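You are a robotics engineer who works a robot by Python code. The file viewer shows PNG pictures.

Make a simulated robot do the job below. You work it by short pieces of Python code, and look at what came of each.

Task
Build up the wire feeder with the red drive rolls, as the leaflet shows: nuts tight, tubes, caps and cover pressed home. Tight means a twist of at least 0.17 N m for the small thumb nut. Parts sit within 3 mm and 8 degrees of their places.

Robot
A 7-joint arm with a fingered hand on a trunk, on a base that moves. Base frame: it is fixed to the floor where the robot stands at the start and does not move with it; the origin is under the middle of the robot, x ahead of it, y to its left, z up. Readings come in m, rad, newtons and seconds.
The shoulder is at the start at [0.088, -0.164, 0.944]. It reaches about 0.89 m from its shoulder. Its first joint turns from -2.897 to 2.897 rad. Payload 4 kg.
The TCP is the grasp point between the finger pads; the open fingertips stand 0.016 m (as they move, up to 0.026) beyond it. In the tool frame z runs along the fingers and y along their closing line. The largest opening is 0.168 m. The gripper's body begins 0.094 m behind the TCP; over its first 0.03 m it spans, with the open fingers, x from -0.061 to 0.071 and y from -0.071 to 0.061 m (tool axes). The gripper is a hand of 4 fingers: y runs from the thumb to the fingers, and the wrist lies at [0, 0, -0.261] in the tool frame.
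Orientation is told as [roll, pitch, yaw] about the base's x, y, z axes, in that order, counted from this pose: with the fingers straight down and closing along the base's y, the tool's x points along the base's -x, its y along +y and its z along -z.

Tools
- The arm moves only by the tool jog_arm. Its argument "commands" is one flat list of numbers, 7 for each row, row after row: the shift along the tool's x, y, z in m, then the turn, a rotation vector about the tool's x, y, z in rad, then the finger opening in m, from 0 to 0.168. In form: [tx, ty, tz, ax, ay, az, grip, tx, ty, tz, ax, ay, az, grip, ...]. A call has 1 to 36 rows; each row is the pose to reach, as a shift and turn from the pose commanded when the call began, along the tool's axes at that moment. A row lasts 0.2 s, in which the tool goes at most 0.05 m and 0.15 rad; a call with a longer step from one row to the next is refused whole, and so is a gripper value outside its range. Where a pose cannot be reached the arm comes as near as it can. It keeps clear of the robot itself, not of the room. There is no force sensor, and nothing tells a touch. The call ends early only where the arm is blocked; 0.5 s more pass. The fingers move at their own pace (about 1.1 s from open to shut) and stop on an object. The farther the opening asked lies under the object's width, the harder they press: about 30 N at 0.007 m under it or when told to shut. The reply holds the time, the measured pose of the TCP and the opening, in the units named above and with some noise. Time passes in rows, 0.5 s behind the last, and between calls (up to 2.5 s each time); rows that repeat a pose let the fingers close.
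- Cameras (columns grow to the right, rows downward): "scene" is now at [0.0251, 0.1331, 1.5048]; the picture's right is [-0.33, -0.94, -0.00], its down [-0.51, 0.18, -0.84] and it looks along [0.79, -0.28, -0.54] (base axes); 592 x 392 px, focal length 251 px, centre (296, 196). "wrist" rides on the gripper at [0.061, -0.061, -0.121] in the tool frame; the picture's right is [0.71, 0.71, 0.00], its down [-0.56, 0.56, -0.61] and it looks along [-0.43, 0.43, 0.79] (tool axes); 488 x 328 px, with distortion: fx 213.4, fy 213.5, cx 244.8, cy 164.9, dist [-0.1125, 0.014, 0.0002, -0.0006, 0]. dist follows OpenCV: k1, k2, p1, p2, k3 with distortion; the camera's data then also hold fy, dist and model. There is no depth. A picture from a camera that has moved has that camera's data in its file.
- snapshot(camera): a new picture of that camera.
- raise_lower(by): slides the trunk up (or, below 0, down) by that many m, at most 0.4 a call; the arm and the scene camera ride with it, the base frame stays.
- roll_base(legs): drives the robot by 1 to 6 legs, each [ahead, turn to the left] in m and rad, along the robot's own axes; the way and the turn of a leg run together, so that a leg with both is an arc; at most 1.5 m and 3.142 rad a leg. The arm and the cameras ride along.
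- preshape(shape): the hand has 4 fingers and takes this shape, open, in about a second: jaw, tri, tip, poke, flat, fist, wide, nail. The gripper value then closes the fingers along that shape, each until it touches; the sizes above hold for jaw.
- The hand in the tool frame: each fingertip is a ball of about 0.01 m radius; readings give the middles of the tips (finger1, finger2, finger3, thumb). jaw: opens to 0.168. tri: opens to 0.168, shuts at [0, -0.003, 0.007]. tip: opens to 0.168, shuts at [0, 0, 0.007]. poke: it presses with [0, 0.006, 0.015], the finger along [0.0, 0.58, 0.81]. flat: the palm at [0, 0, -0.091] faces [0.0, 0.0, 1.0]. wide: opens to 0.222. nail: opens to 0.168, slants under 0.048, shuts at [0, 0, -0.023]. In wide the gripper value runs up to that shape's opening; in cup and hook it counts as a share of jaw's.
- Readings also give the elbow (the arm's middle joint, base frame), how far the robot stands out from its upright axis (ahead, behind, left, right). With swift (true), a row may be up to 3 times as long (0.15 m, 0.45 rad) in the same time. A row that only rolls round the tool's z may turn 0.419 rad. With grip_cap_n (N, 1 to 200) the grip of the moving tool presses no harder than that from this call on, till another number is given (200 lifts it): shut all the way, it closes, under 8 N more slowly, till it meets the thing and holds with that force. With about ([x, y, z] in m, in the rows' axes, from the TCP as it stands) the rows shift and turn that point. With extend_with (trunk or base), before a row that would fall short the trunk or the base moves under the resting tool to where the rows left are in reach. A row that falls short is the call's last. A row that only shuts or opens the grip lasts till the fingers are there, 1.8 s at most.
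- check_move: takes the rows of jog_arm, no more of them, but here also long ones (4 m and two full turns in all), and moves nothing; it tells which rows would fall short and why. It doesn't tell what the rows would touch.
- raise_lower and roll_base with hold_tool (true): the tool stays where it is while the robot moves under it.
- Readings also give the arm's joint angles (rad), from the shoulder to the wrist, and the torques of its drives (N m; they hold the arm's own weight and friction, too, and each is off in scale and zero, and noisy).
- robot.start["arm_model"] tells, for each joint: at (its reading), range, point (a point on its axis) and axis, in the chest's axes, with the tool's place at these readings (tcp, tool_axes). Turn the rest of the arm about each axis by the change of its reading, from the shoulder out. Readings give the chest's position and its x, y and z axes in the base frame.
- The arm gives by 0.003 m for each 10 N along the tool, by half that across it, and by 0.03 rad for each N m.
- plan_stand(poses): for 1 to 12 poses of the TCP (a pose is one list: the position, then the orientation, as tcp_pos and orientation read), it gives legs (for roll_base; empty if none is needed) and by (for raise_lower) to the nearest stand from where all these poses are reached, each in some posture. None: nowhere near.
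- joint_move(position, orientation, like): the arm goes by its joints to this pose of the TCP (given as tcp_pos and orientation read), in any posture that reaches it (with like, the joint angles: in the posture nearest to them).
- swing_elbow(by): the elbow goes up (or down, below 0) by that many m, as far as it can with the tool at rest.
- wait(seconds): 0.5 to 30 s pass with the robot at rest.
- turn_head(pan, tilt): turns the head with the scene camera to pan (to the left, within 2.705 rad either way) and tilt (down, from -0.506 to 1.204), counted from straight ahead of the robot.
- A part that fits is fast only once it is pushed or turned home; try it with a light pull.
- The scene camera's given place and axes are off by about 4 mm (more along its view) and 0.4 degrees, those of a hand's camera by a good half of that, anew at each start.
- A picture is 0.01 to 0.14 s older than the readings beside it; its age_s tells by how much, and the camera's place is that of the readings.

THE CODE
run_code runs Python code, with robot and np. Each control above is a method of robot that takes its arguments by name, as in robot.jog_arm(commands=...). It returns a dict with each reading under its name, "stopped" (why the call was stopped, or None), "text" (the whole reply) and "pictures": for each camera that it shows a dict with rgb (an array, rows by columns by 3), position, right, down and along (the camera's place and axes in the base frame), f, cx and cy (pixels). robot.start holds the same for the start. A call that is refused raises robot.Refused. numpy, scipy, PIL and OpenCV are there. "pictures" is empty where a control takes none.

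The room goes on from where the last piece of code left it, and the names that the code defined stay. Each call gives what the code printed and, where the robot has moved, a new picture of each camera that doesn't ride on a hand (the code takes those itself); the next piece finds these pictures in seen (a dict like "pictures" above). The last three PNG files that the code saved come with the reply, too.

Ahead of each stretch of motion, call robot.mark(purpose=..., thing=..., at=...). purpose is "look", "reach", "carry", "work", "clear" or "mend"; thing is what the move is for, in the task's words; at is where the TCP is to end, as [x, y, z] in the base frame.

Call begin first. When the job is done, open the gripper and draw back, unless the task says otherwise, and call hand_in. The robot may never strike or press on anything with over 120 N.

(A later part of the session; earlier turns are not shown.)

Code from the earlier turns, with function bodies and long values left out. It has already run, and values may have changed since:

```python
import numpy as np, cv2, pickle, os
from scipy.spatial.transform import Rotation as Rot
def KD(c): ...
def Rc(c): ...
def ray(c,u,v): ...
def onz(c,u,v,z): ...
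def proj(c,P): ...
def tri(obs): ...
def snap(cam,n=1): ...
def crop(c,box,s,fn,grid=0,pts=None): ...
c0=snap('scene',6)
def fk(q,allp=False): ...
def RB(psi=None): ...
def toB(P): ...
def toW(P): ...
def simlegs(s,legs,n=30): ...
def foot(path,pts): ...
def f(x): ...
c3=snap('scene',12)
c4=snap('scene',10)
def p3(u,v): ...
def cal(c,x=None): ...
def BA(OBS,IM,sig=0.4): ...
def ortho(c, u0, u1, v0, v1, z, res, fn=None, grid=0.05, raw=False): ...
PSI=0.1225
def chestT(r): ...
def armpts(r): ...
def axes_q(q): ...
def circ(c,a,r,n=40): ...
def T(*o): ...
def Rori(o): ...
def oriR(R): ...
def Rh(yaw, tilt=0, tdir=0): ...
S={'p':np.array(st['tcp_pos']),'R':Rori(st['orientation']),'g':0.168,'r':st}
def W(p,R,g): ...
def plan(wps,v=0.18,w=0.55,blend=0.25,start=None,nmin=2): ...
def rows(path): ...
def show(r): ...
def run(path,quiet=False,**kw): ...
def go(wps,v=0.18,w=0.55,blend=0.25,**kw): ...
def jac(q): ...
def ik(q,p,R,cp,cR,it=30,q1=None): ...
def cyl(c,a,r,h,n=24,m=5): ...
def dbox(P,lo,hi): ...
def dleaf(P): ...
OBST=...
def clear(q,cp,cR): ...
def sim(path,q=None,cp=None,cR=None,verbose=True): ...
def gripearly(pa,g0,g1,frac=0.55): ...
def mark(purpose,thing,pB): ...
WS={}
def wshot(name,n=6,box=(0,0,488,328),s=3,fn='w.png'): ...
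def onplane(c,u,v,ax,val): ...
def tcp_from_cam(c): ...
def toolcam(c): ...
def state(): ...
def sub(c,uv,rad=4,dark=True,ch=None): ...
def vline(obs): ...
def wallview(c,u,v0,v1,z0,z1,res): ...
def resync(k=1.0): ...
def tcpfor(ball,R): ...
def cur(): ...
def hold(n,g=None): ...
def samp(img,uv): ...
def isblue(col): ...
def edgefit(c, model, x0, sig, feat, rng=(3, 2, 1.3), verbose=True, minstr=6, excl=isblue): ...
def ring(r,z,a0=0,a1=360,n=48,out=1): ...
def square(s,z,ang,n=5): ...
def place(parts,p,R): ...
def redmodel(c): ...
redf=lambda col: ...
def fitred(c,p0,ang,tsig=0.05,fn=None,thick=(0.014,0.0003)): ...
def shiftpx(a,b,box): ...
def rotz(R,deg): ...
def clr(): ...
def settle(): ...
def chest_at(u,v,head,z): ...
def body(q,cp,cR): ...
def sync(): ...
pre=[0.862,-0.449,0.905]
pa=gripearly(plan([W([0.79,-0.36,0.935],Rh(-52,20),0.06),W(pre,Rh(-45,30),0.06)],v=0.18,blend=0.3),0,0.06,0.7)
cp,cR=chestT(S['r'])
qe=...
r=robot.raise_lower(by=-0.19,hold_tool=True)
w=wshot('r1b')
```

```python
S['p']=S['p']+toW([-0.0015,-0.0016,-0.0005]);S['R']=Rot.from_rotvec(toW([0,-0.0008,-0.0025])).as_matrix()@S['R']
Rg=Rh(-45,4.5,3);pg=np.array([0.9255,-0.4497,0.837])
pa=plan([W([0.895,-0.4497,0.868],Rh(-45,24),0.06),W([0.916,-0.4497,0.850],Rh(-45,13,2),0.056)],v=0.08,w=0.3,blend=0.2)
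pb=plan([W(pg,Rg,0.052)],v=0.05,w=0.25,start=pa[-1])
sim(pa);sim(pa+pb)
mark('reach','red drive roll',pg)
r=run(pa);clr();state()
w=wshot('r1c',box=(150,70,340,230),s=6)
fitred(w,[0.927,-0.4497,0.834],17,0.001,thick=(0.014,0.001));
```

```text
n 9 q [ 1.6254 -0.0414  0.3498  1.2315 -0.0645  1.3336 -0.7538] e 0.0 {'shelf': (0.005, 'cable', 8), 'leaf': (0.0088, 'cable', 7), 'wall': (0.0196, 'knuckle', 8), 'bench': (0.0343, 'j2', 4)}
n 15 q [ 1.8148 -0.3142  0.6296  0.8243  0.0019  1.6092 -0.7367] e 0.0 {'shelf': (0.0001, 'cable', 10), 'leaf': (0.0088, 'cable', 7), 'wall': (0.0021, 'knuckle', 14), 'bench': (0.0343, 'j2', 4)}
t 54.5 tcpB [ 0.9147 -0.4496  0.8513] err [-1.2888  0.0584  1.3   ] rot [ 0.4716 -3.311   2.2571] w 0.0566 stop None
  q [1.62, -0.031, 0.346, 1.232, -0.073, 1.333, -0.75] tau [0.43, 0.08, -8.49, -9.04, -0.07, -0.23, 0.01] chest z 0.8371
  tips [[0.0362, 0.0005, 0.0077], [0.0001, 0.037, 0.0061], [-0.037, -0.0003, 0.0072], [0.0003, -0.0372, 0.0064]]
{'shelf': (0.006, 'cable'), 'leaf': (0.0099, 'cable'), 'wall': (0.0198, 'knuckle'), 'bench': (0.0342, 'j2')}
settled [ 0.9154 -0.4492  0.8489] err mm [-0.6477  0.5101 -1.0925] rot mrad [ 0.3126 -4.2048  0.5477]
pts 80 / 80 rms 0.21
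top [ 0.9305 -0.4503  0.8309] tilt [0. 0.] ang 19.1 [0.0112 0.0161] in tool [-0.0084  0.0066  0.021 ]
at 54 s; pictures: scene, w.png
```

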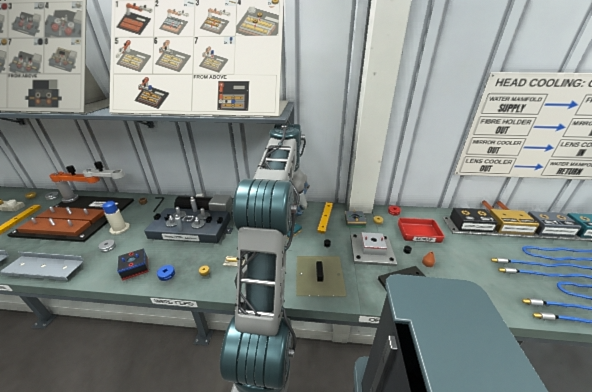

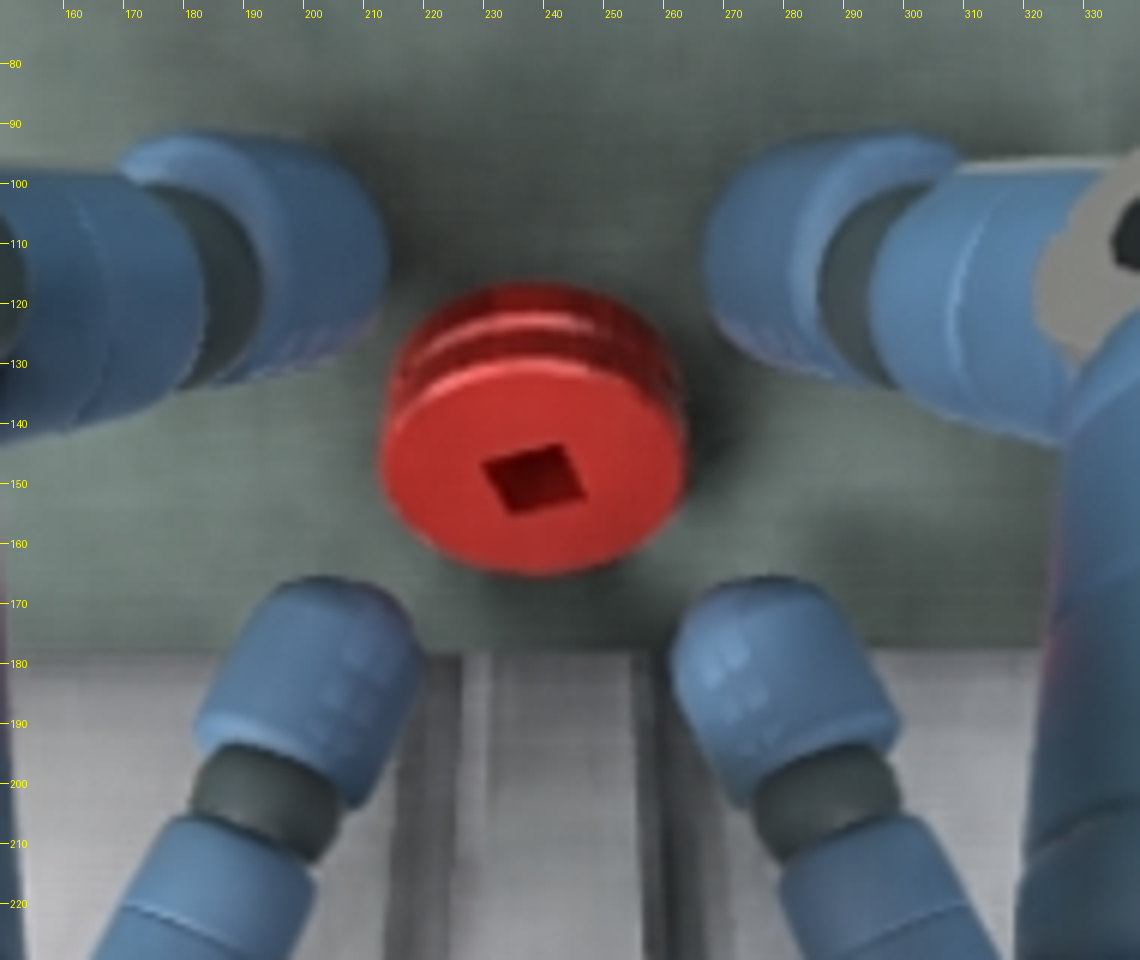

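```python
pg=np.array([0.926,-0.450,0.836])
pb=plan([W([0.918,-0.450,0.8425],Rh(-45,11,2),0.054),W(pg,Rg,0.052)],v=0.04,w=0.2,blend=0.15)
sim(pb)
r=run(pb+[pb[-1]]);clr();state()
w=wshot('r1d',box=(150,70,340,230),s=6)
fitred(w,[0.927,-0.4497,0.834],17,0.001,thick=(0.014,0.001));
```

```text
n 6 q [ 1.7736 -0.2634  0.6176  0.8477  0.0341  1.5977 -0.7785] e 0.0 {'shelf': (0.0032, 'cable', 0), 'leaf': (0.0092, 'cable', 0), 'wall': (0.0016, 'knuckle', 5), 'bench': (0.0342, 'j2', 2)}
clock: 56.8
tcp_pos: [0.9623, -0.3343, 0.8412]
orientation: [0.106, -0.104, -0.665]
width: 0.0539
shape: jaw
fingertips: [[0.0362, 0.0005, 0.0077], [-0.0002, 0.0361, 0.0075], [-0.0351, 0.0008, 0.0054], [0.0005, -0.0365, 0.0071]]
joint angles: [1.606, -0.021, 0.433, 1.121, -0.049, 1.44, -0.775]
joint torques: [-0.09, 0.21, -7.71, -7.04, 0.0, 0.4, 0.02]
elbow: [0.6416, -0.3684, 1.059]
joints allow a turn about the tool's z of: [3.665, -3.142]
trunk travel left (down, up): [-0.319, 0.271]
robot x, y, heading: [0.3384, -0.4504, 1.673]
stands out: [0.262, 0.261, 0.267, 0.693]
chest position: [0.338, -0.453, 0.837]
chest axes: [[-0.1021, 0.9948, 0.0001], [-0.9948, -0.1021, -0.0005], [-0.0005, -0.0002, 1.0]]
head pan, tilt: [-1.449, 0.548]
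stopped in row 5: the arm was blocked; the commanded pose is now the measured one
t 56.8 tcpB [ 0.9142 -0.4494  0.8412] err [-11.7606   0.618    5.2   ] rot [ -2.975  -69.9319   3.1537] w 0.0539 stop stopped in row 5: the arm was blocked; the commanded pose is now the measured one
  q [1.606, -0.021, 0.433, 1.121, -0.049, 1.44, -0.775] tau [-0.09, 0.21, -7.71, -7.04, 0.0, 0.4, 0.02] chest z 0.837
  tips [[0.0362, 0.0005, 0.0077], [-0.0002, 0.0361, 0.0075], [-0.0351, 0.0008, 0.0054], [0.0005, -0.0365, 0.0071]]
{'shelf': (0.0032, 'cable'), 'leaf': (0.0132, 'cable'), 'wall': (0.0176, 'knuckle'), 'bench': (0.0345, 'j2')}
settled [ 0.9144 -0.4498  0.8412] err mm [-11.6242   0.1809   5.2436] rot mrad [ -3.3867 -72.5163   3.1745]
pts 77 / 80 rms 0.2
top [ 0.9298 -0.45    0.8319] tilt [0. 0.] ang 18.7 [0.0112 0.0161] in tool [-0.01    0.0096  0.0116]
at 57 s; pictures: scene, w.png
```

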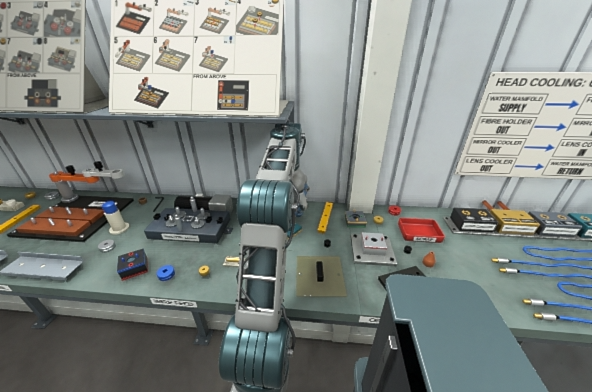

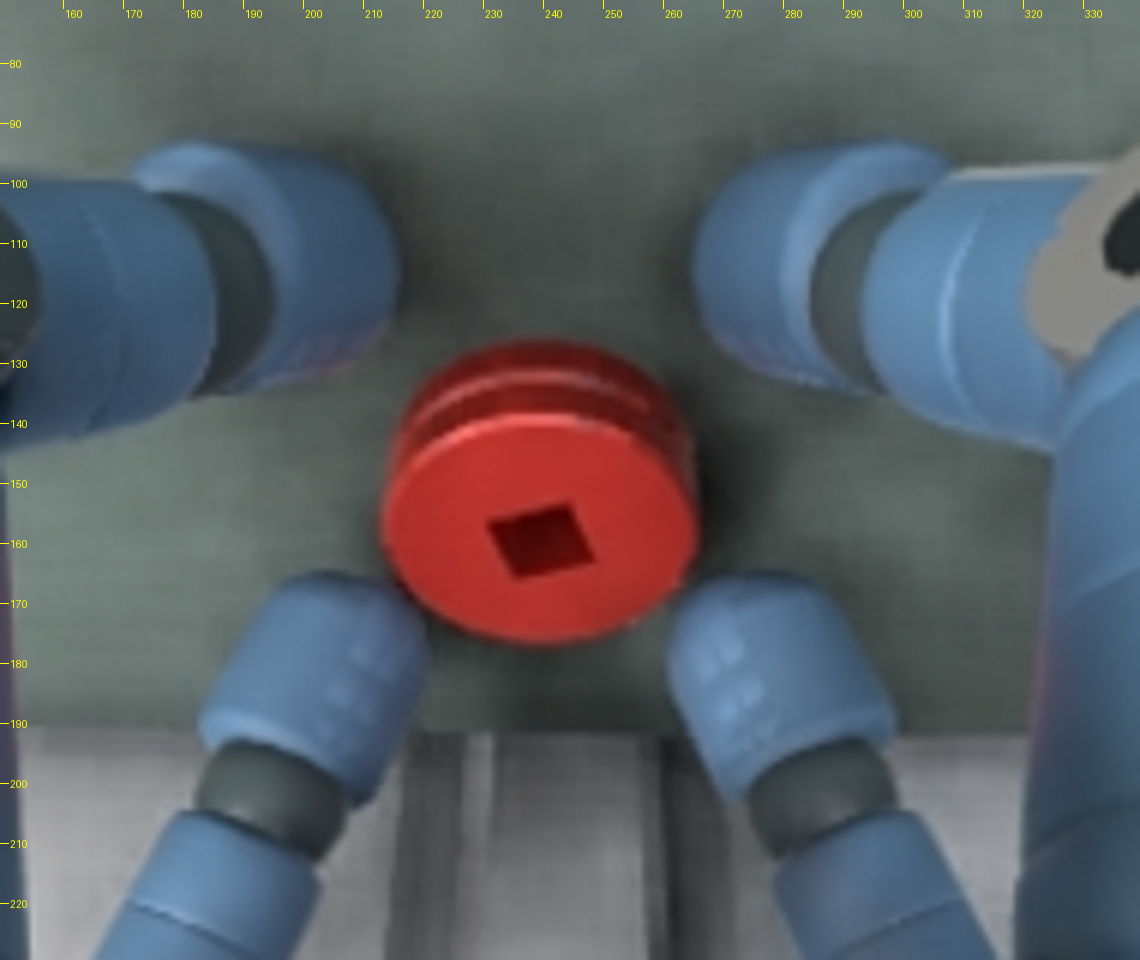

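```python
sync()
pg=np.array([0.926,-0.450,0.8385])
pb=plan([W([0.918,-0.450,0.8435],Rh(-45,8.5,2),0.054),W([0.926,-0.450,0.8425],Rh(-45,5.5,3),0.054),W(pg,Rg,0.052)],v=0.025,w=0.15,blend=0.12)
sim(pb)
mark('mend','red drive roll',pg)
r=run(pb+[pb[-1]]);clr();state()
w=wshot('r1e',box=(150,70,340,230),s=6)
fitred(w,[0.927,-0.4497,0.834],17,0.001,thick=(0.014,0.001));
```

```text
n 5 q [ 1.8579 -0.3695  0.6565  0.7754 -0.0135  1.6318 -0.7098] e 0.0 {'shelf': (0.0044, 'cable', 0), 'leaf': (0.0144, 'cable', 0), 'wall': (0.0016, 'knuckle', 4), 'bench': (0.0345, 'j2', 0)}
clock: 58.1
tcp_pos: [0.9633, -0.3341, 0.8421]
orientation: [0.104, -0.104, -0.664]
width: 0.0538
shape: jaw
fingertips: [[0.0362, 0.0005, 0.0077], [-0.0002, 0.0361, 0.0075], [-0.0351, 0.0008, 0.0054], [0.0005, -0.0365, 0.0071]]
joint angles: [1.597, -0.014, 0.45, 1.094, -0.03, 1.454, -0.791]
joint torques: [-1.39, 0.05, -7.22, -8.99, 0.05, -0.19, -0.05]
elbow: [0.6418, -0.3675, 1.0546]
joints allow a turn about the tool's z of: [4.538, -2.967]
trunk travel left (down, up): [-0.319, 0.271]
robot x, y, heading: [0.3384, -0.4505, 1.673]
stands out: [0.262, 0.261, 0.267, 0.695]
chest position: [0.3379, -0.452, 0.8338]
chest axes: [[-0.1029, 0.9947, 0.0001], [-0.9947, -0.1029, -0.0017], [-0.0017, -0.0003, 1.0]]
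head pan, tilt: [-1.449, 0.548]
stopped in row 3: the arm was blocked; the commanded pose is now the measured one
t 58.1 tcpB [ 0.9153 -0.4493  0.8421] err [-10.7437   0.6943   3.6   ] rot [ -4.3487 -68.5221   3.9969] w 0.0538 stop stopped in row 3: the arm was blocked; the commanded pose is now the measured one
  q [1.597, -0.014, 0.45, 1.094, -0.03, 1.454, -0.791] tau [-1.39, 0.05, -7.22, -8.99, 0.05, -0.19, -0.05] chest z 0.8338
  tips [[0.0362, 0.0005, 0.0077], [-0.0002, 0.0361, 0.0075], [-0.0351, 0.0008, 0.0054], [0.0005, -0.0365, 0.0071]]
{'shelf': (0.0061, 'cable'), 'leaf': (0.0161, 'cable'), 'wall': (0.015, 'knuckle'), 'bench': (0.0347, 'j2')}
settled [ 0.9162 -0.4497  0.8415] err mm [-9.778  0.268  2.967] rot mrad [ -4.4261 -67.8715   3.0597]
pts 80 / 80 rms 0.21
top [ 0.9323 -0.4498  0.83  ] tilt [-0.  0.] ang 18.3 [0.0113 0.0163] in tool [-0.0101  0.01    0.0137]
at 58 s; pictures: scene, w.png
```

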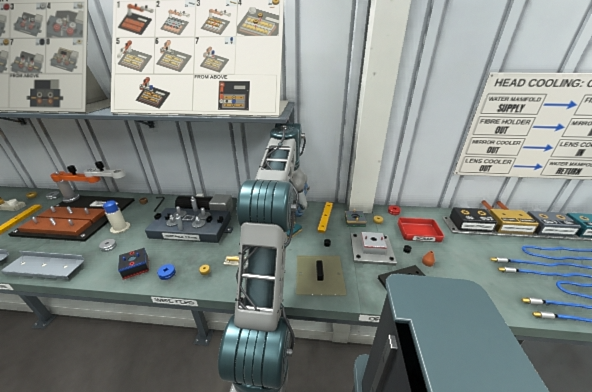

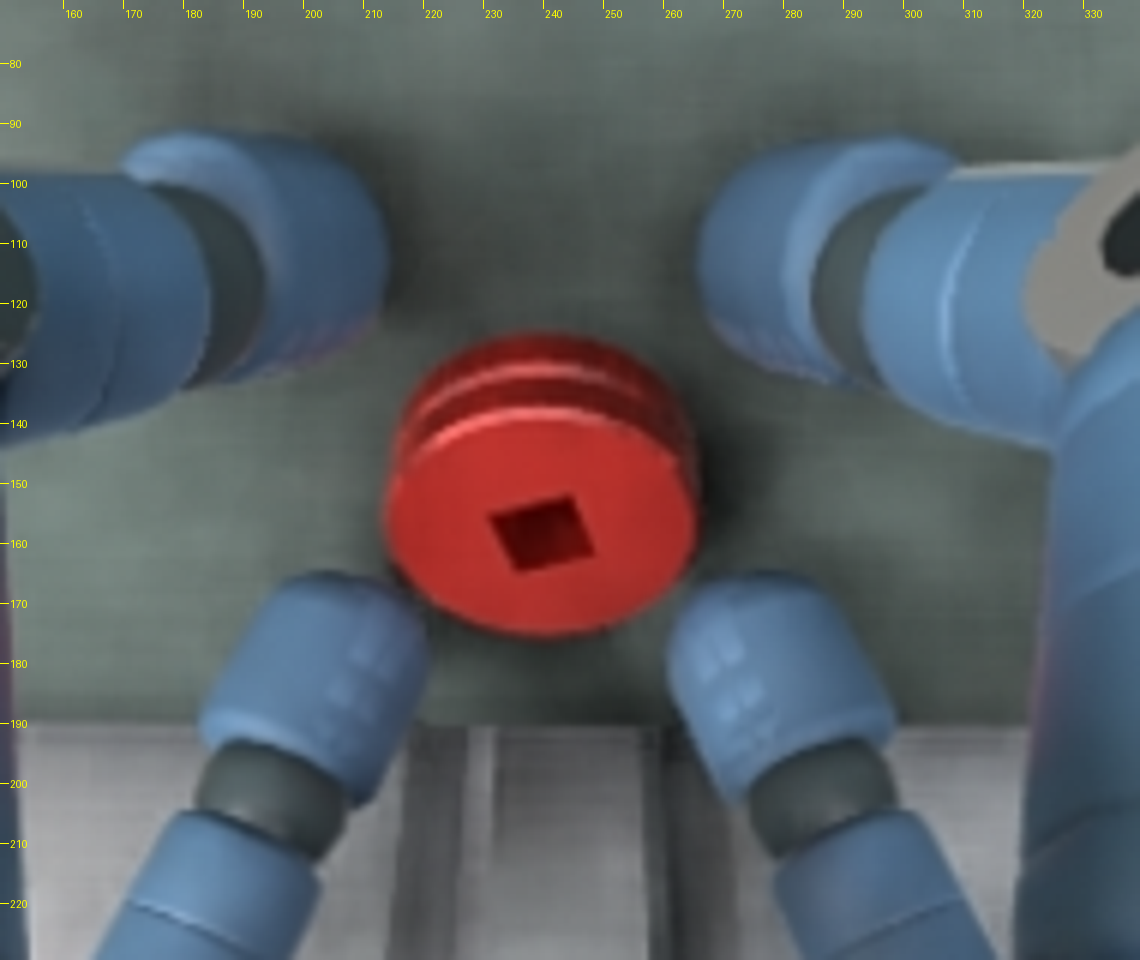

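```python
c8=snap('scene',10)
crop(c8,(0,85,330,235),5,'a.png',20)
r=S['r'];cp,cR=chestT(r);q=np.array(r['joint angles']);p,Rt,pts=armpts(r);ax=[cR@a for a in axes_q(q)]
print([toB(x) for x in pts])
Q=[circ(pts[5]+s*0.036*ax[5],ax[5],0.032) for s in(-1,1)]+[circ(pts[4]+s*0.036*ax[4],ax[4],0.037) for s in(-1,1)]+[toW(np.array([[0.79,v,z] for v in np.arange(-0.458,0.0,0.01) for z in (1.150,1.162)]))]
crop(c8,(215,95,325,175),14,'b.png',10,proj(cal(c8),np.vstack(Q)))
crop(c8,(190,240,400,392),6,'c.png',10);
```

```text
[array([ 0.2815, -0.4299,  0.6741]), array([ 0.4472, -0.4375,  0.7544]), array([ 0.4471, -0.4375,  0.8342]), array([ 0.5931, -0.4421,  1.055 ]), array([ 0.8033, -0.4487,  1.0969]), array([ 0.8782, -0.4488,  1.099 ]), array([ 0.8883, -0.4489,  1.0298])]
at 58 s; pictures: a.png, b.png, c.png
```

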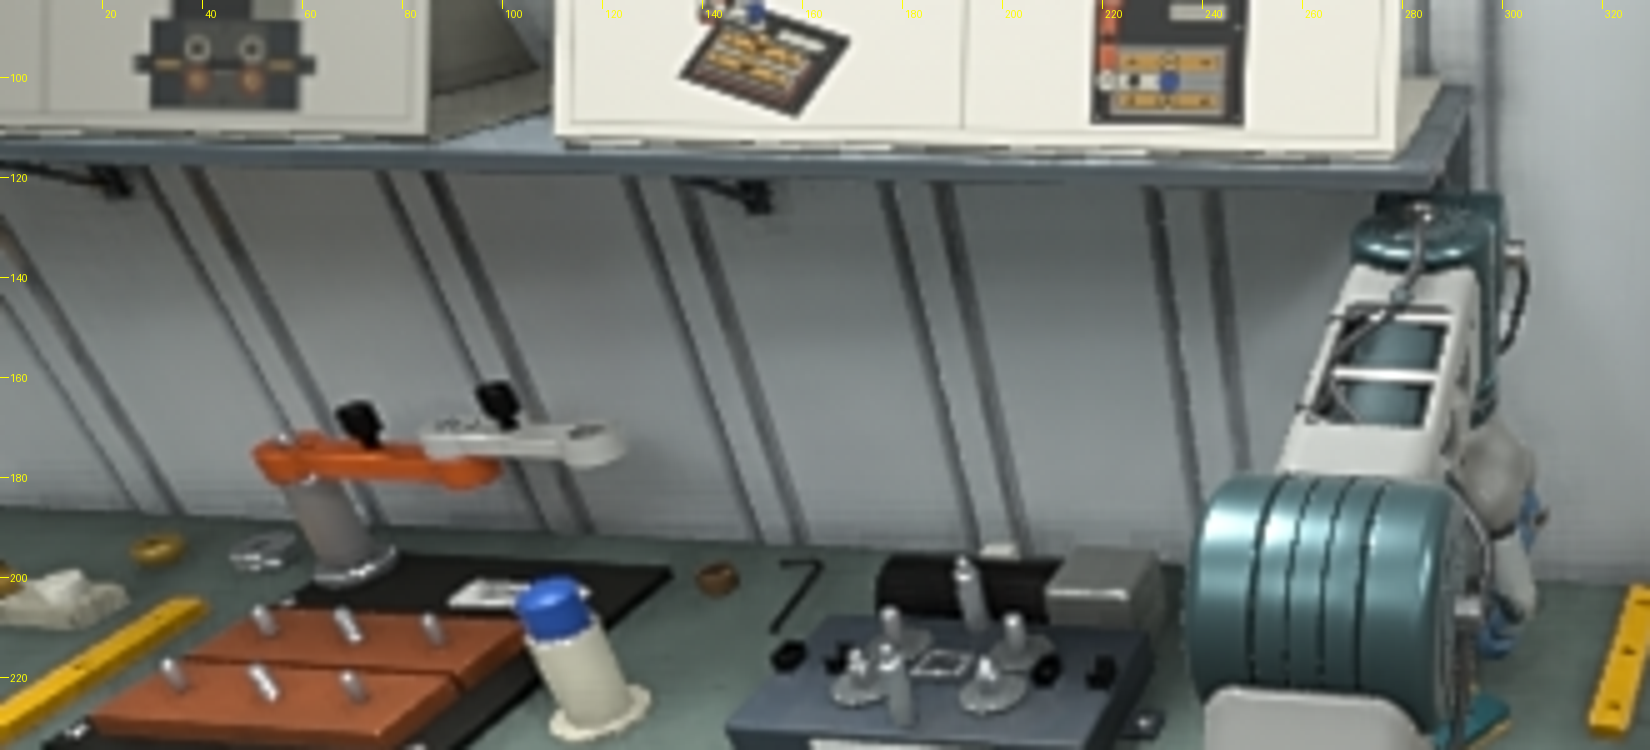

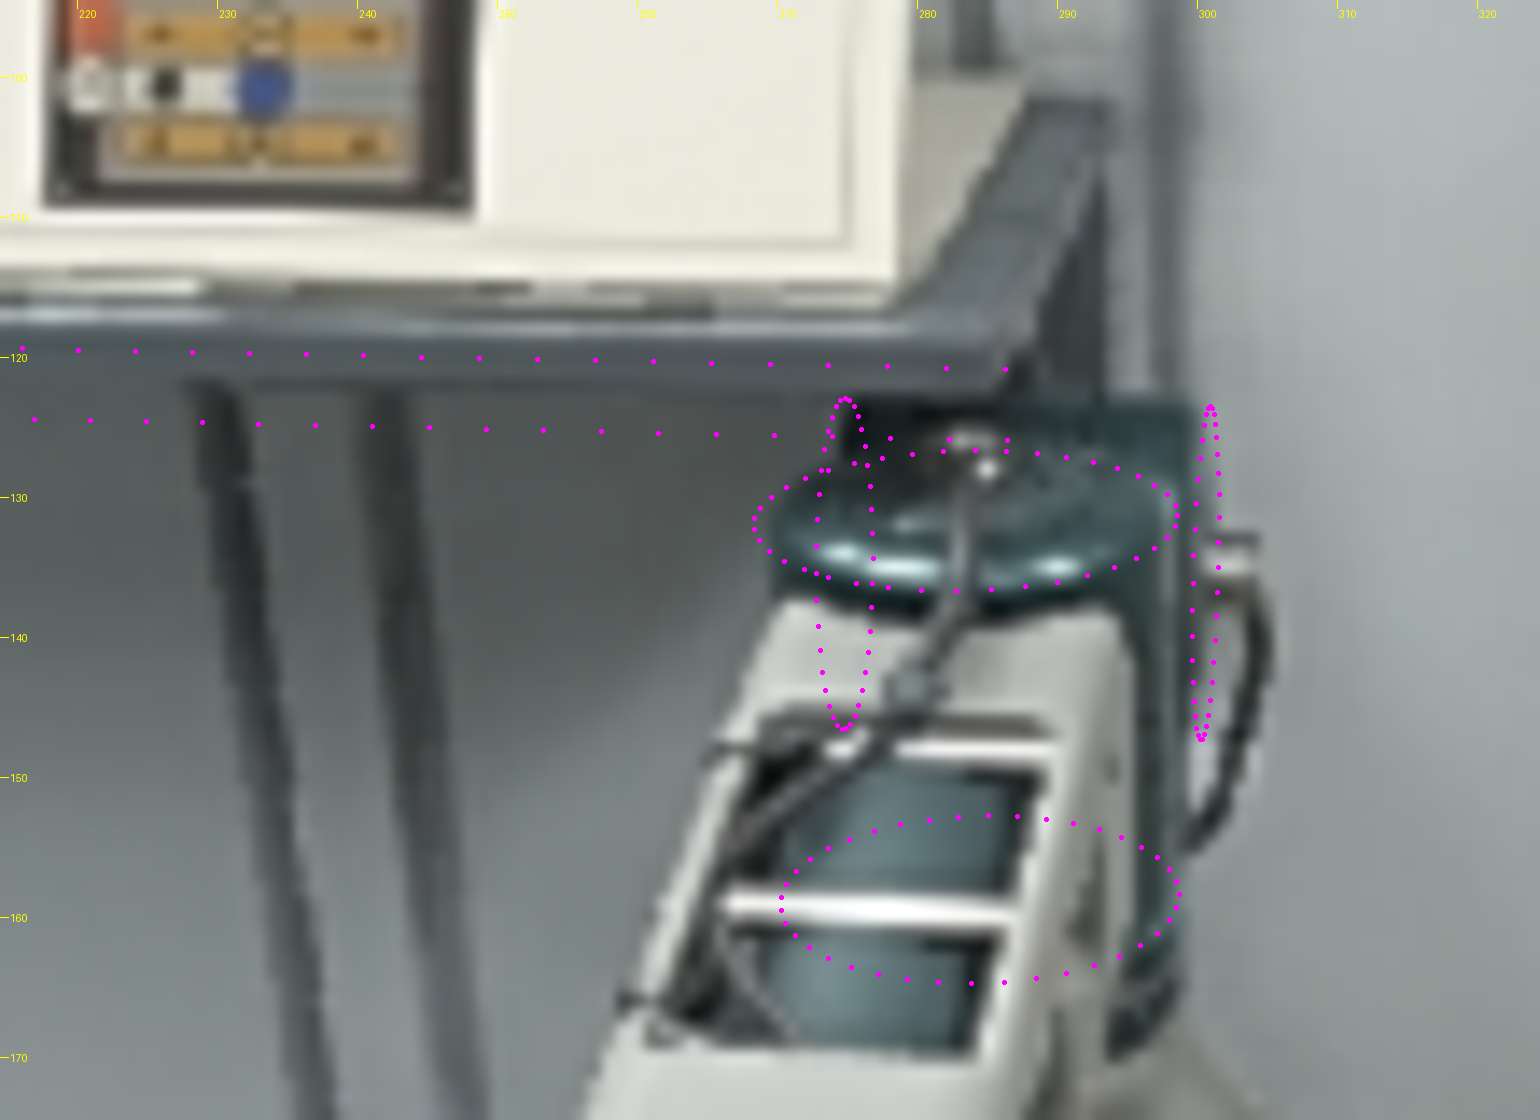

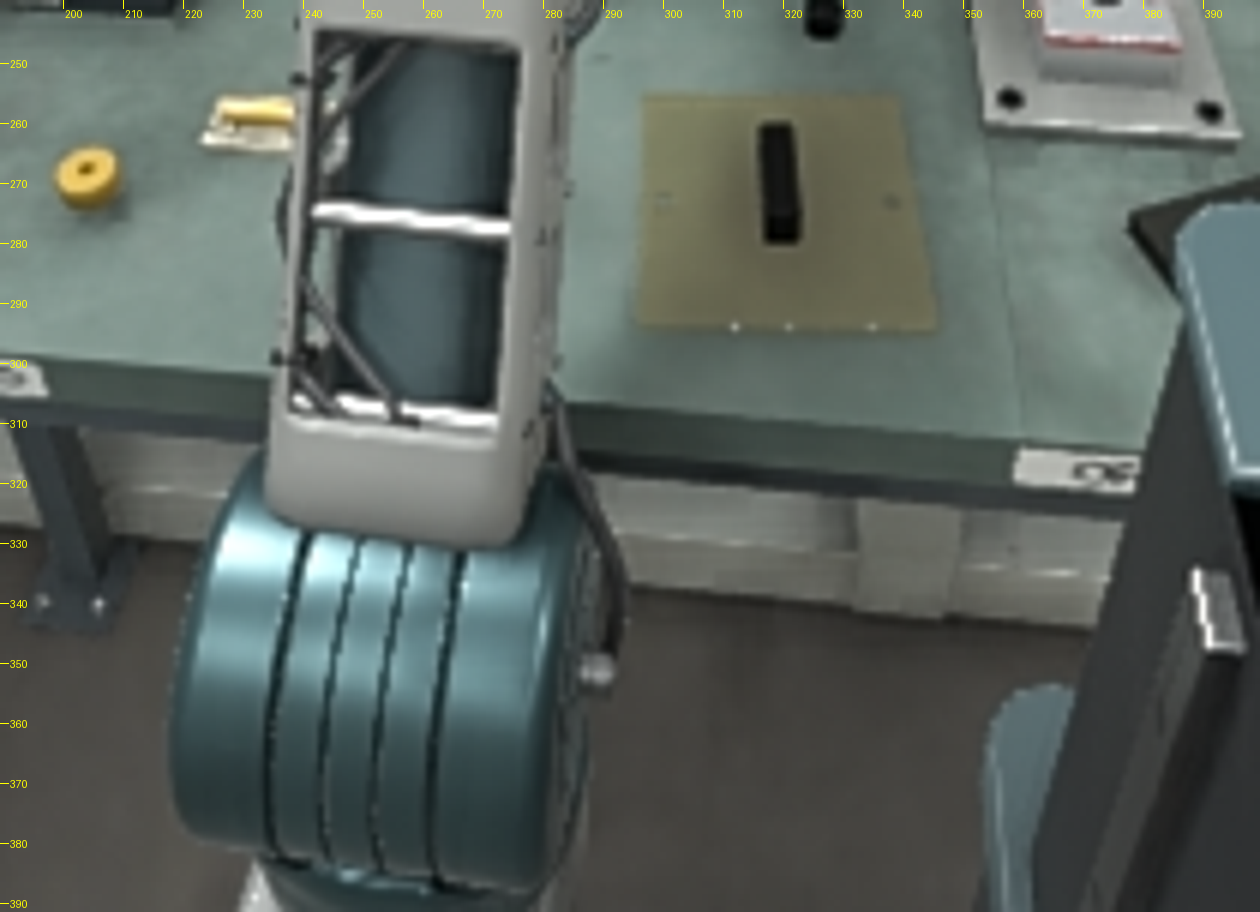

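```python
cc=cal(c8)
def onu(c,u,v,U):
    d=toB(ray(c,u,v));p=toB(c['position']);return p+d*(U-p[0])/d[0]
for nm,uv in {'b1 wall bottom':(152,126.5),'b1 strut end':(150,124),'b2 bottom':(24,123),'b2':(22,121.5),'shelf back top':(294,101.6),'b0':(293,120)}.items(): print(nm,onu(cc,*uv,0.985))
for U in (0.85,0.88,0.91): print(U,onu(cc,137,120.3,U),onu(cc,0,118.3,U))
T((c8,286.5,118),(c3,*p3(1280,547)),(c4,*p3(636,618)),(c0,*p3(1036,415)))
T((c8,278.3,114.2),(c3,*p3(1260,540)),(c4,*p3(610,613)),(c0,*p3(1026,410)))
print(onu(cc,260,118,0.79),onu(cc,260,122.3,0.79),onu(cc,100,113.3,0.79),onu(cc,100,118,0.79))
print('teal corner',toB(onz(cal(WS['r1b']),*p3(735,198),0.835)),toB(onz(cal(WS['r1b']),*p3(735,198),0.84)))
crop(c8,(0,105,180,140),10,'a.png',10);
```

```text
b1 wall bottom [0.985  0.0202 1.0823]
b1 strut end [0.985  0.0245 1.0905]
b2 bottom [0.985  0.4907 1.0839]
b2 [0.985  0.4951 1.089 ]
shelf back top [ 0.985  -0.4559  1.1676]
b0 [ 0.985  -0.4523  1.1131]
0.85 [ 0.85   -0.038   1.1392] [0.85   0.3822 1.1365]
0.88 [ 0.88   -0.0148  1.1309] [0.88   0.4248 1.128 ]
0.91 [0.91   0.0083 1.1226] [0.91   0.4674 1.1196]
[ 0.7912 -0.4571  1.1654] [[-0.5, 1.3], [0.4, 1.9], [-0.7, -1.6], [-0.1, -0.7]]
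[ 0.7888 -0.4398  1.1752] [[0.0, 0.9], [-0.1, 0.2], [-0.4, 0.0], [0.1, -0.6]]
[ 0.79   -0.3956  1.1674] [ 0.79   -0.3948  1.1574] [0.79   0.0077 1.1712] [0.79   0.0128 1.1596]
teal corner [ 0.8478 -0.4471  0.835 ] [ 0.8432 -0.4471  0.84  ]
at 58 s; pictures: a.png
```

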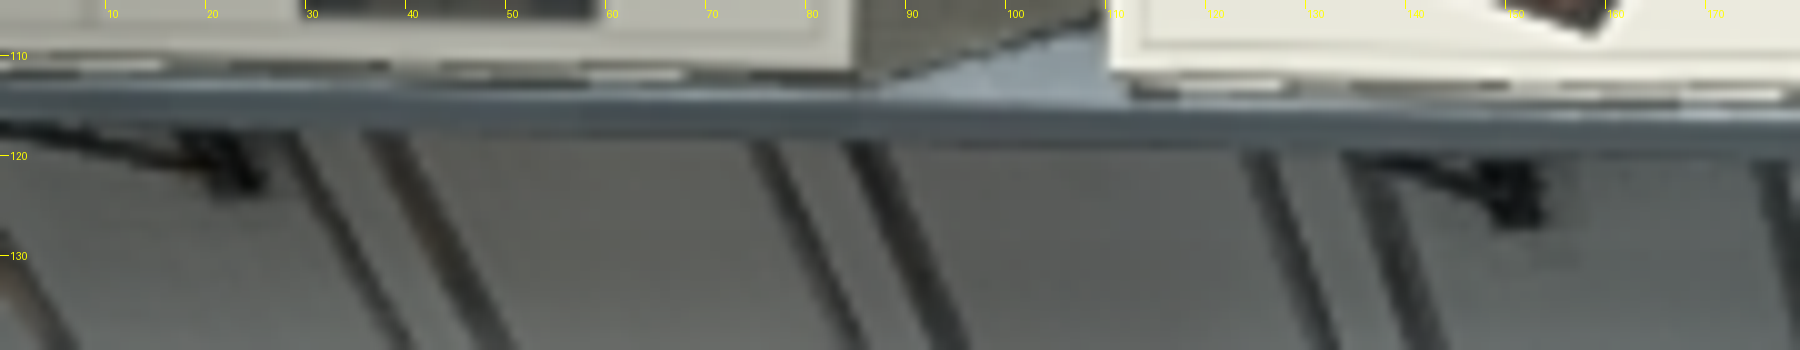

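```python
def dbr(P):
    n=np.array([-0.42,0,-0.907]);d0=(P-np.array([0.892,0,1.128]))@n
    dv=np.min([np.abs(P[:,1]-v)-0.010 for v in(-0.447,0.024,0.495)],0)
    dd=np.stack([d0,dv,P[:,2]-1.16],1);return np.linalg.norm(np.maximum(dd,0),axis=1)+np.minimum(dd.max(1),0)
OBST['bracket']=dbr
OBST['shelf']=lambda P:dbox(P,[0.788,-0.460,1.155],[1.1,1.1,1.169])
sync();clr()
R10=Rh(-45,10,0)
pa=plan([W([0.9155,-0.4497,0.8430],R10,0.054)],v=0.03,w=0.15,blend=0.1)
pa+=plan([W([0.910,-0.4497,0.8428],R10,0.044),W([0.884,-0.4497,0.8428],R10,0.044)],v=0.04,blend=0.15,start=pa[-1])
sim(pa)
mark('mend','red drive roll',[0.884,-0.4497,0.8428])
r=run(pa+[pa[-1]],grip_cap_n=6);clr();state()
w=wshot('r1f',box=(150,70,340,230),s=6)
fitred(w,[0.89,-0.4497,0.834],17,0.001,thick=(0.014,0.001));
```

```text
{'shelf': (0.0111, 'cable'), 'leaf': (0.0161, 'cable'), 'wall': (0.015, 'knuckle'), 'bench': (0.0347, 'j2'), 'bracket': (0.0001, 'j6')}
n 9 q [ 1.6017 -0.0159  0.2696  1.3513 -0.0265  1.348  -0.7934] e 0.0 {'shelf': (0.0079, 'cable', 4), 'leaf': (0.0118, 'cable', 5), 'wall': (0.0161, 'knuckle', 0), 'bench': (0.0347, 'j2', 0), 'bracket': (0.0002, 'j6', 0)}
t 60.6 tcpB [ 0.886  -0.4499  0.8426] err [ 1.9604 -0.2306 -0.2   ] rot [ 0.8379  6.4337 -6.9338] w 0.045 stop None
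  q [1.593, -0.005, 0.279, 1.34, -0.026, 1.354, -0.791] tau [-0.14, -0.13, -7.86, -9.08, -0.08, -0.08, -0.02] chest z 0.8358
  tips [[0.0313, -0.0001, 0.0066], [0.0001, 0.0322, 0.0052], [-0.0333, -0.0001, 0.0069], [0.0002, -0.0308, 0.0059]]
{'shelf': (0.0162, 'j5'), 'leaf': (0.0194, 'cable'), 'wall': (0.0472, 'knuckle'), 'bench': (0.0349, 'j2'), 'bracket': (0.0146, 'j6')}
settled [ 0.8853 -0.4495  0.84  ] err mm [ 1.2965  0.2462 -2.8137] rot mrad [-0.2364  5.8305 -5.5296]
pts 67 / 80 rms 0.25
top [ 0.8975 -0.4502  0.8303] tilt [-0.  0.] ang 23.1 [0.0112 0.0158] in tool [-0.0078  0.0069  0.0116]
at 61 s; pictures: scene, w.png
```

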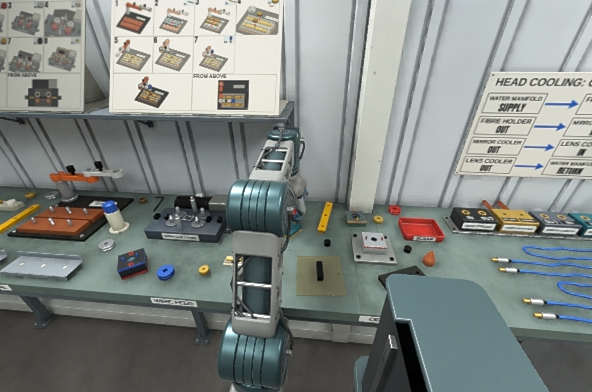

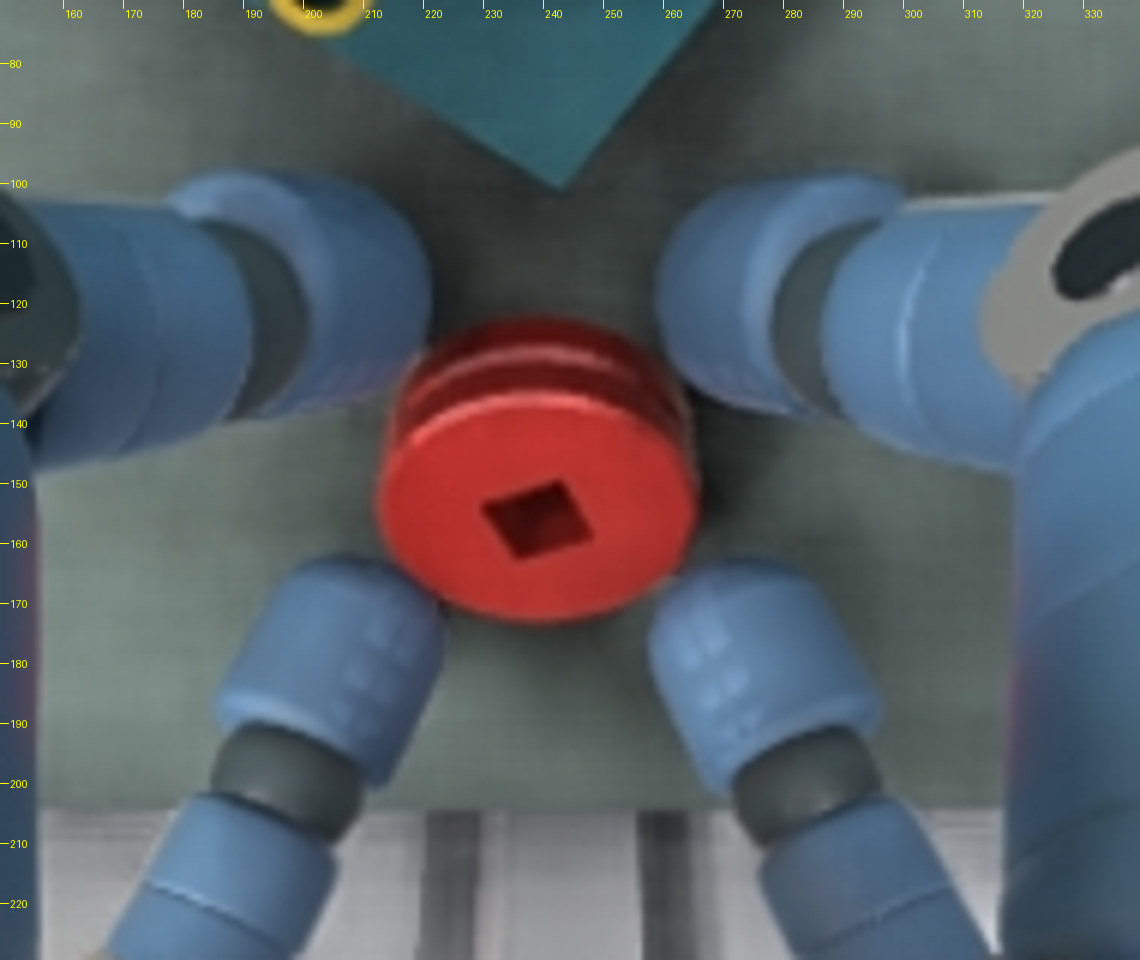

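```python
Rg=Rh(-42,3.5,10);pg=np.array([0.888,-0.450,0.836])
pb=plan([W([0.888,-0.450,0.843],Rh(-43,7,5),0.054),W([0.888,-0.450,0.841],Rg,0.054),W(pg,Rg,0.054)],v=0.025,w=0.2,blend=0.12)
sim(pb)
mark('reach','red drive roll',pg)
r=run(pb+[pb[-1]]);clr();state()
w=wshot('r1g',box=(150,70,340,230),s=6)
fitred(w,[0.894,-0.4497,0.834],23,0.001,thick=(0.014,0.001));
```

```text
n 6 q [ 1.6458 -0.0356  0.4289  1.1386 -0.2453  1.513  -0.6514] e 0.0 {'shelf': (0.006, 'cable', 2), 'leaf': (0.0104, 'cable', 1), 'wall': (0.0363, 'knuckle', 4), 'bench': (0.0349, 'j2', 0), 'bracket': (0.0017, 'j6', 3)}
t 62.4 tcpB [ 0.8885 -0.4517  0.8387] err [ 0.4691 -1.65    2.7   ] rot [-7.1205  7.2611 -5.935 ] w 0.054 stop None
  q [1.632, -0.021, 0.44, 1.11, -0.223, 1.539, -0.668] tau [-1.17, 0.0, -6.51, -5.83, 0.08, -0.34, -0.01] chest z 0.8358
  tips [[0.0359, -0.0004, 0.0062], [0.0008, 0.0356, 0.0072], [-0.0372, -0.0001, 0.0068], [-0.0005, -0.0348, 0.0058]]
{'shelf': (0.0107, 'cable'), 'leaf': (0.0183, 'cable'), 'wall': (0.0366, 'knuckle'), 'bench': (0.0357, 'j2'), 'bracket': (0.0011, 'j6')}
settled [ 0.8888 -0.4511  0.8379] err mm [ 0.7561 -1.1419  1.9189] rot mrad [-5.7255  7.1814 -5.5351]
pts 77 / 80 rms 0.2
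top [ 0.8984 -0.4496  0.8305] tilt [-0.  0.] ang 23.5 [0.0112 0.0164] in tool [-0.0058  0.0073  0.008 ]
at 62 s; pictures: scene, w.png
```

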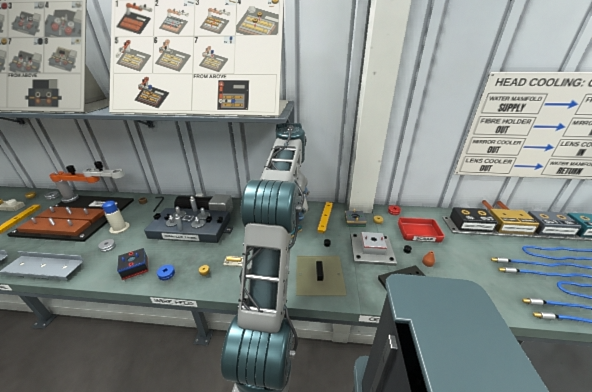

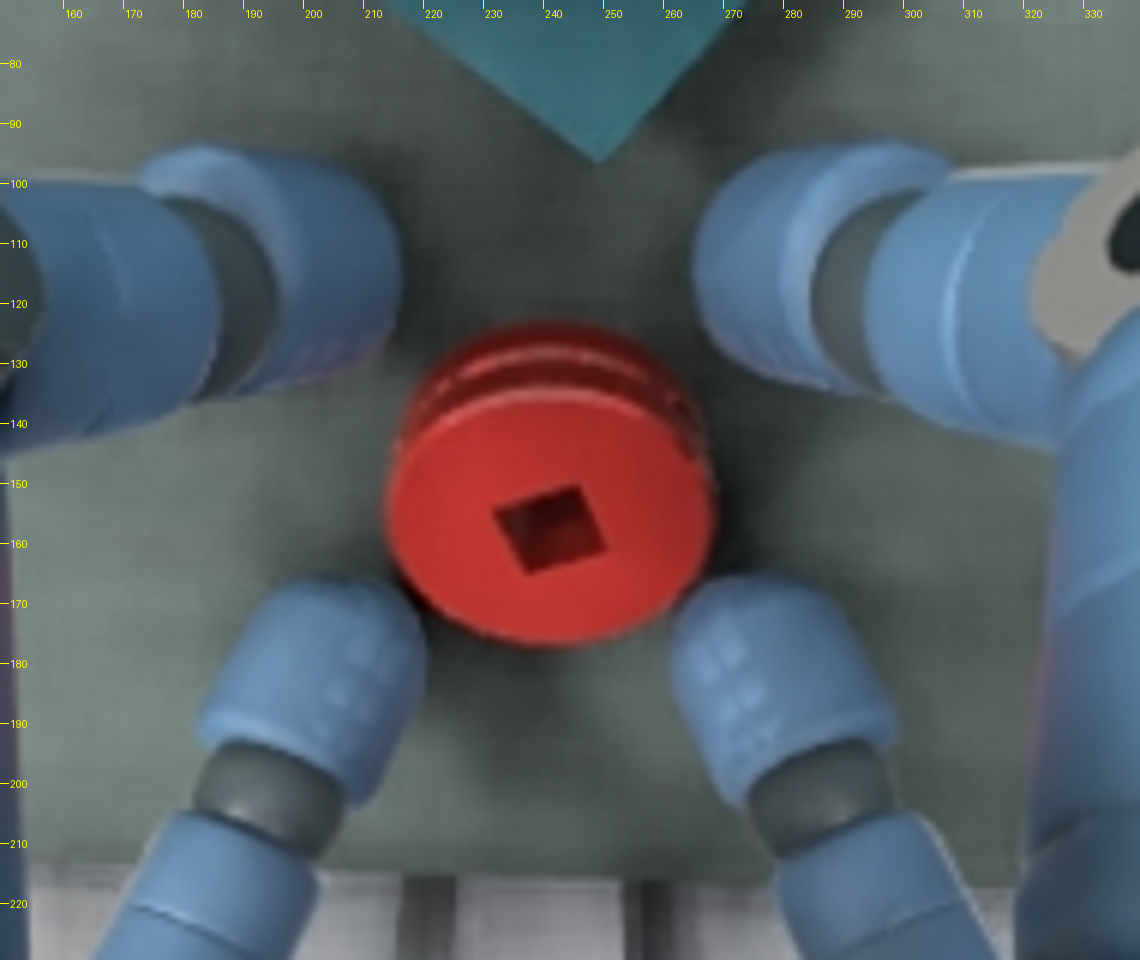

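```python
p1=cur()+[-0.001,0.001,0.0013]
r=run([W(p1,Rg,0.048),W(p1,Rg,0.0),W(p1,Rg,0.0),W(p1,Rg,0.0),W(p1,Rg,0.0)],grip_cap_n=15);state();clr()
w=wshot('r1h',box=(180,95,300,195),s=8)
fitred(w,[0.889,-0.4497,0.834],23,0.05);
```

```text
t 63.5 tcpB [ 0.8878 -0.4503  0.8385] err [ 0.834 -1.262  1.2  ] rot [-2.7503  4.6435 -4.746 ] w 0.0454 stop None
  q [1.627, -0.017, 0.424, 1.138, -0.208, 1.522, -0.682] tau [0.04, -0.22, -9.2, -8.31, 0.0, -0.18, -0.04] chest z 0.8358
  tips [[0.0255, 0.0001, 0.0045], [0.0004, 0.0265, 0.0037], [-0.0281, -0.0002, 0.004], [-0.0003, -0.0271, 0.0044]]
settled [ 0.8873 -0.449   0.8348] err mm [ 0.2939  0.0319 -2.4597] rot mrad [-2.8898  1.6704 -4.7161]
{'shelf': (0.0106, 'cable'), 'leaf': (0.0168, 'cable'), 'wall': (0.0378, 'knuckle'), 'bench': (0.0352, 'j2'), 'bracket': (0.0034, 'j6')}
pts 47 / 80 rms 0.15
top [ 0.8902 -0.4489  0.832 ] tilt [1.  2.1] ang 26.0 [0.0112 0.0153] in tool [-0.002   0.0018  0.003 ]
at 64 s; pictures: scene, w.png
```

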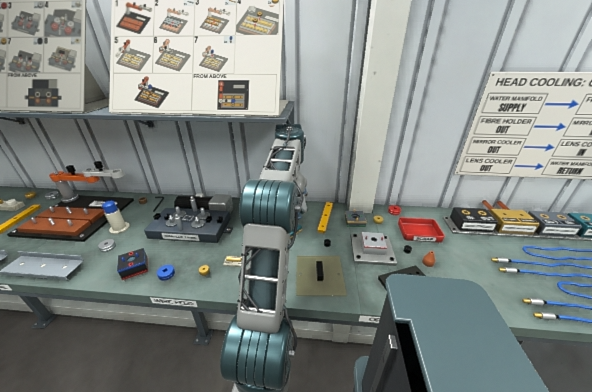

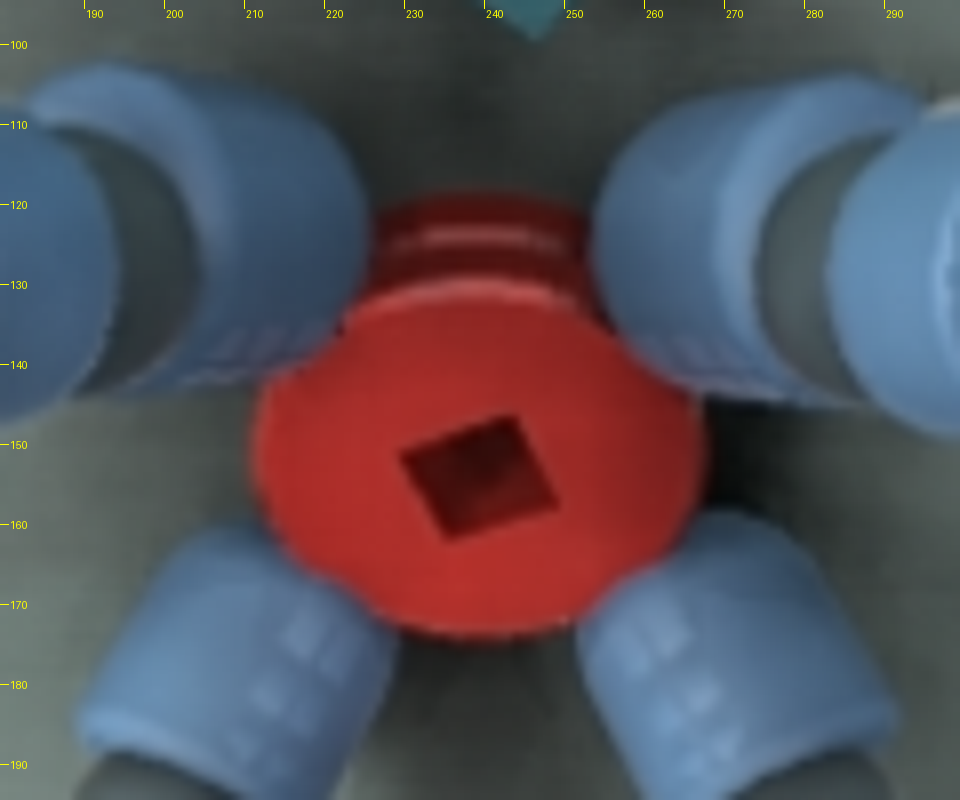

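```python
mark('carry','red drive roll',[0.882,-0.449,0.846])
r=go([W(p1+[0,0,0.004],Rh(-42,4.5,10),0),W(p1+[-0.004,0,0.009],Rh(-42,7,10),0)],v=0.03,w=0.2,blend=0.12)
settle();show(S['r']);state();clr()
w=wshot('r1i',box=(180,95,300,195),s=8)
x=fitred(w,[0.885,-0.449,0.841],26,0.1);
tips=np.array(S['r']['fingertips']);tc=cal(toolcam(w))
Q=np.vstack([circ(t,t-tc['position'],0.01,30) for t in tips])
crop(w,(180,95,300,195),8,'w.png',10,proj(tc,np.vstack([Q,tips])));
```

```text
t 64.7 tcpB [ 0.8847 -0.4481  0.8458] err [ 1.6794  0.94   -0.5   ] rot [ 2.4234  3.3392 -2.8685] w 0.0453 stop None
  q [1.641, -0.019, 0.349, 1.222, -0.258, 1.452, -0.646] tau [0.74, -0.04, -8.72, -9.5, -0.04, -0.13, 0.0] chest z 0.8358
  tips [[0.0255, 0.0001, 0.0045], [0.0004, 0.0265, 0.0037], [-0.0281, -0.0002, 0.004], [-0.0003, -0.0271, 0.0044]]
t 65.2 tcpB [ 0.8846 -0.4484  0.8456] err [ 1.6427  0.6422 -0.7   ] rot [ 3.899   1.997  -2.7225] w 0.0453 stop None
  q [1.642, -0.019, 0.349, 1.222, -0.264, 1.452, -0.641] tau [0.08, -0.04, -8.88, -9.31, -0.08, -0.2, 0.0] chest z 0.8358
  tips [[0.0255, 0.0001, 0.0045], [0.0004, 0.0265, 0.0037], [-0.0281, -0.0002, 0.004], [-0.0003, -0.0271, 0.0044]]
settled [ 0.8847 -0.4498  0.8455] err mm [ 1.7217 -0.8219 -0.8019] rot mrad [ 1.5883  2.674  -5.1583]
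{'shelf': (0.0121, 'cable'), 'leaf': (0.0181, 'j5'), 'wall': (0.0431, 'knuckle'), 'bench': (0.0353, 'j2'), 'bracket': (0.0042, 'j6')}
pts 48 / 80 rms 0.19
top [ 0.8881 -0.4497  0.8423] tilt [ 1.3 -1.7] ang 25.5 [0.0112 0.0153] in tool [-0.0022  0.002   0.0036]
at 65 s; pictures: scene, w.png
```

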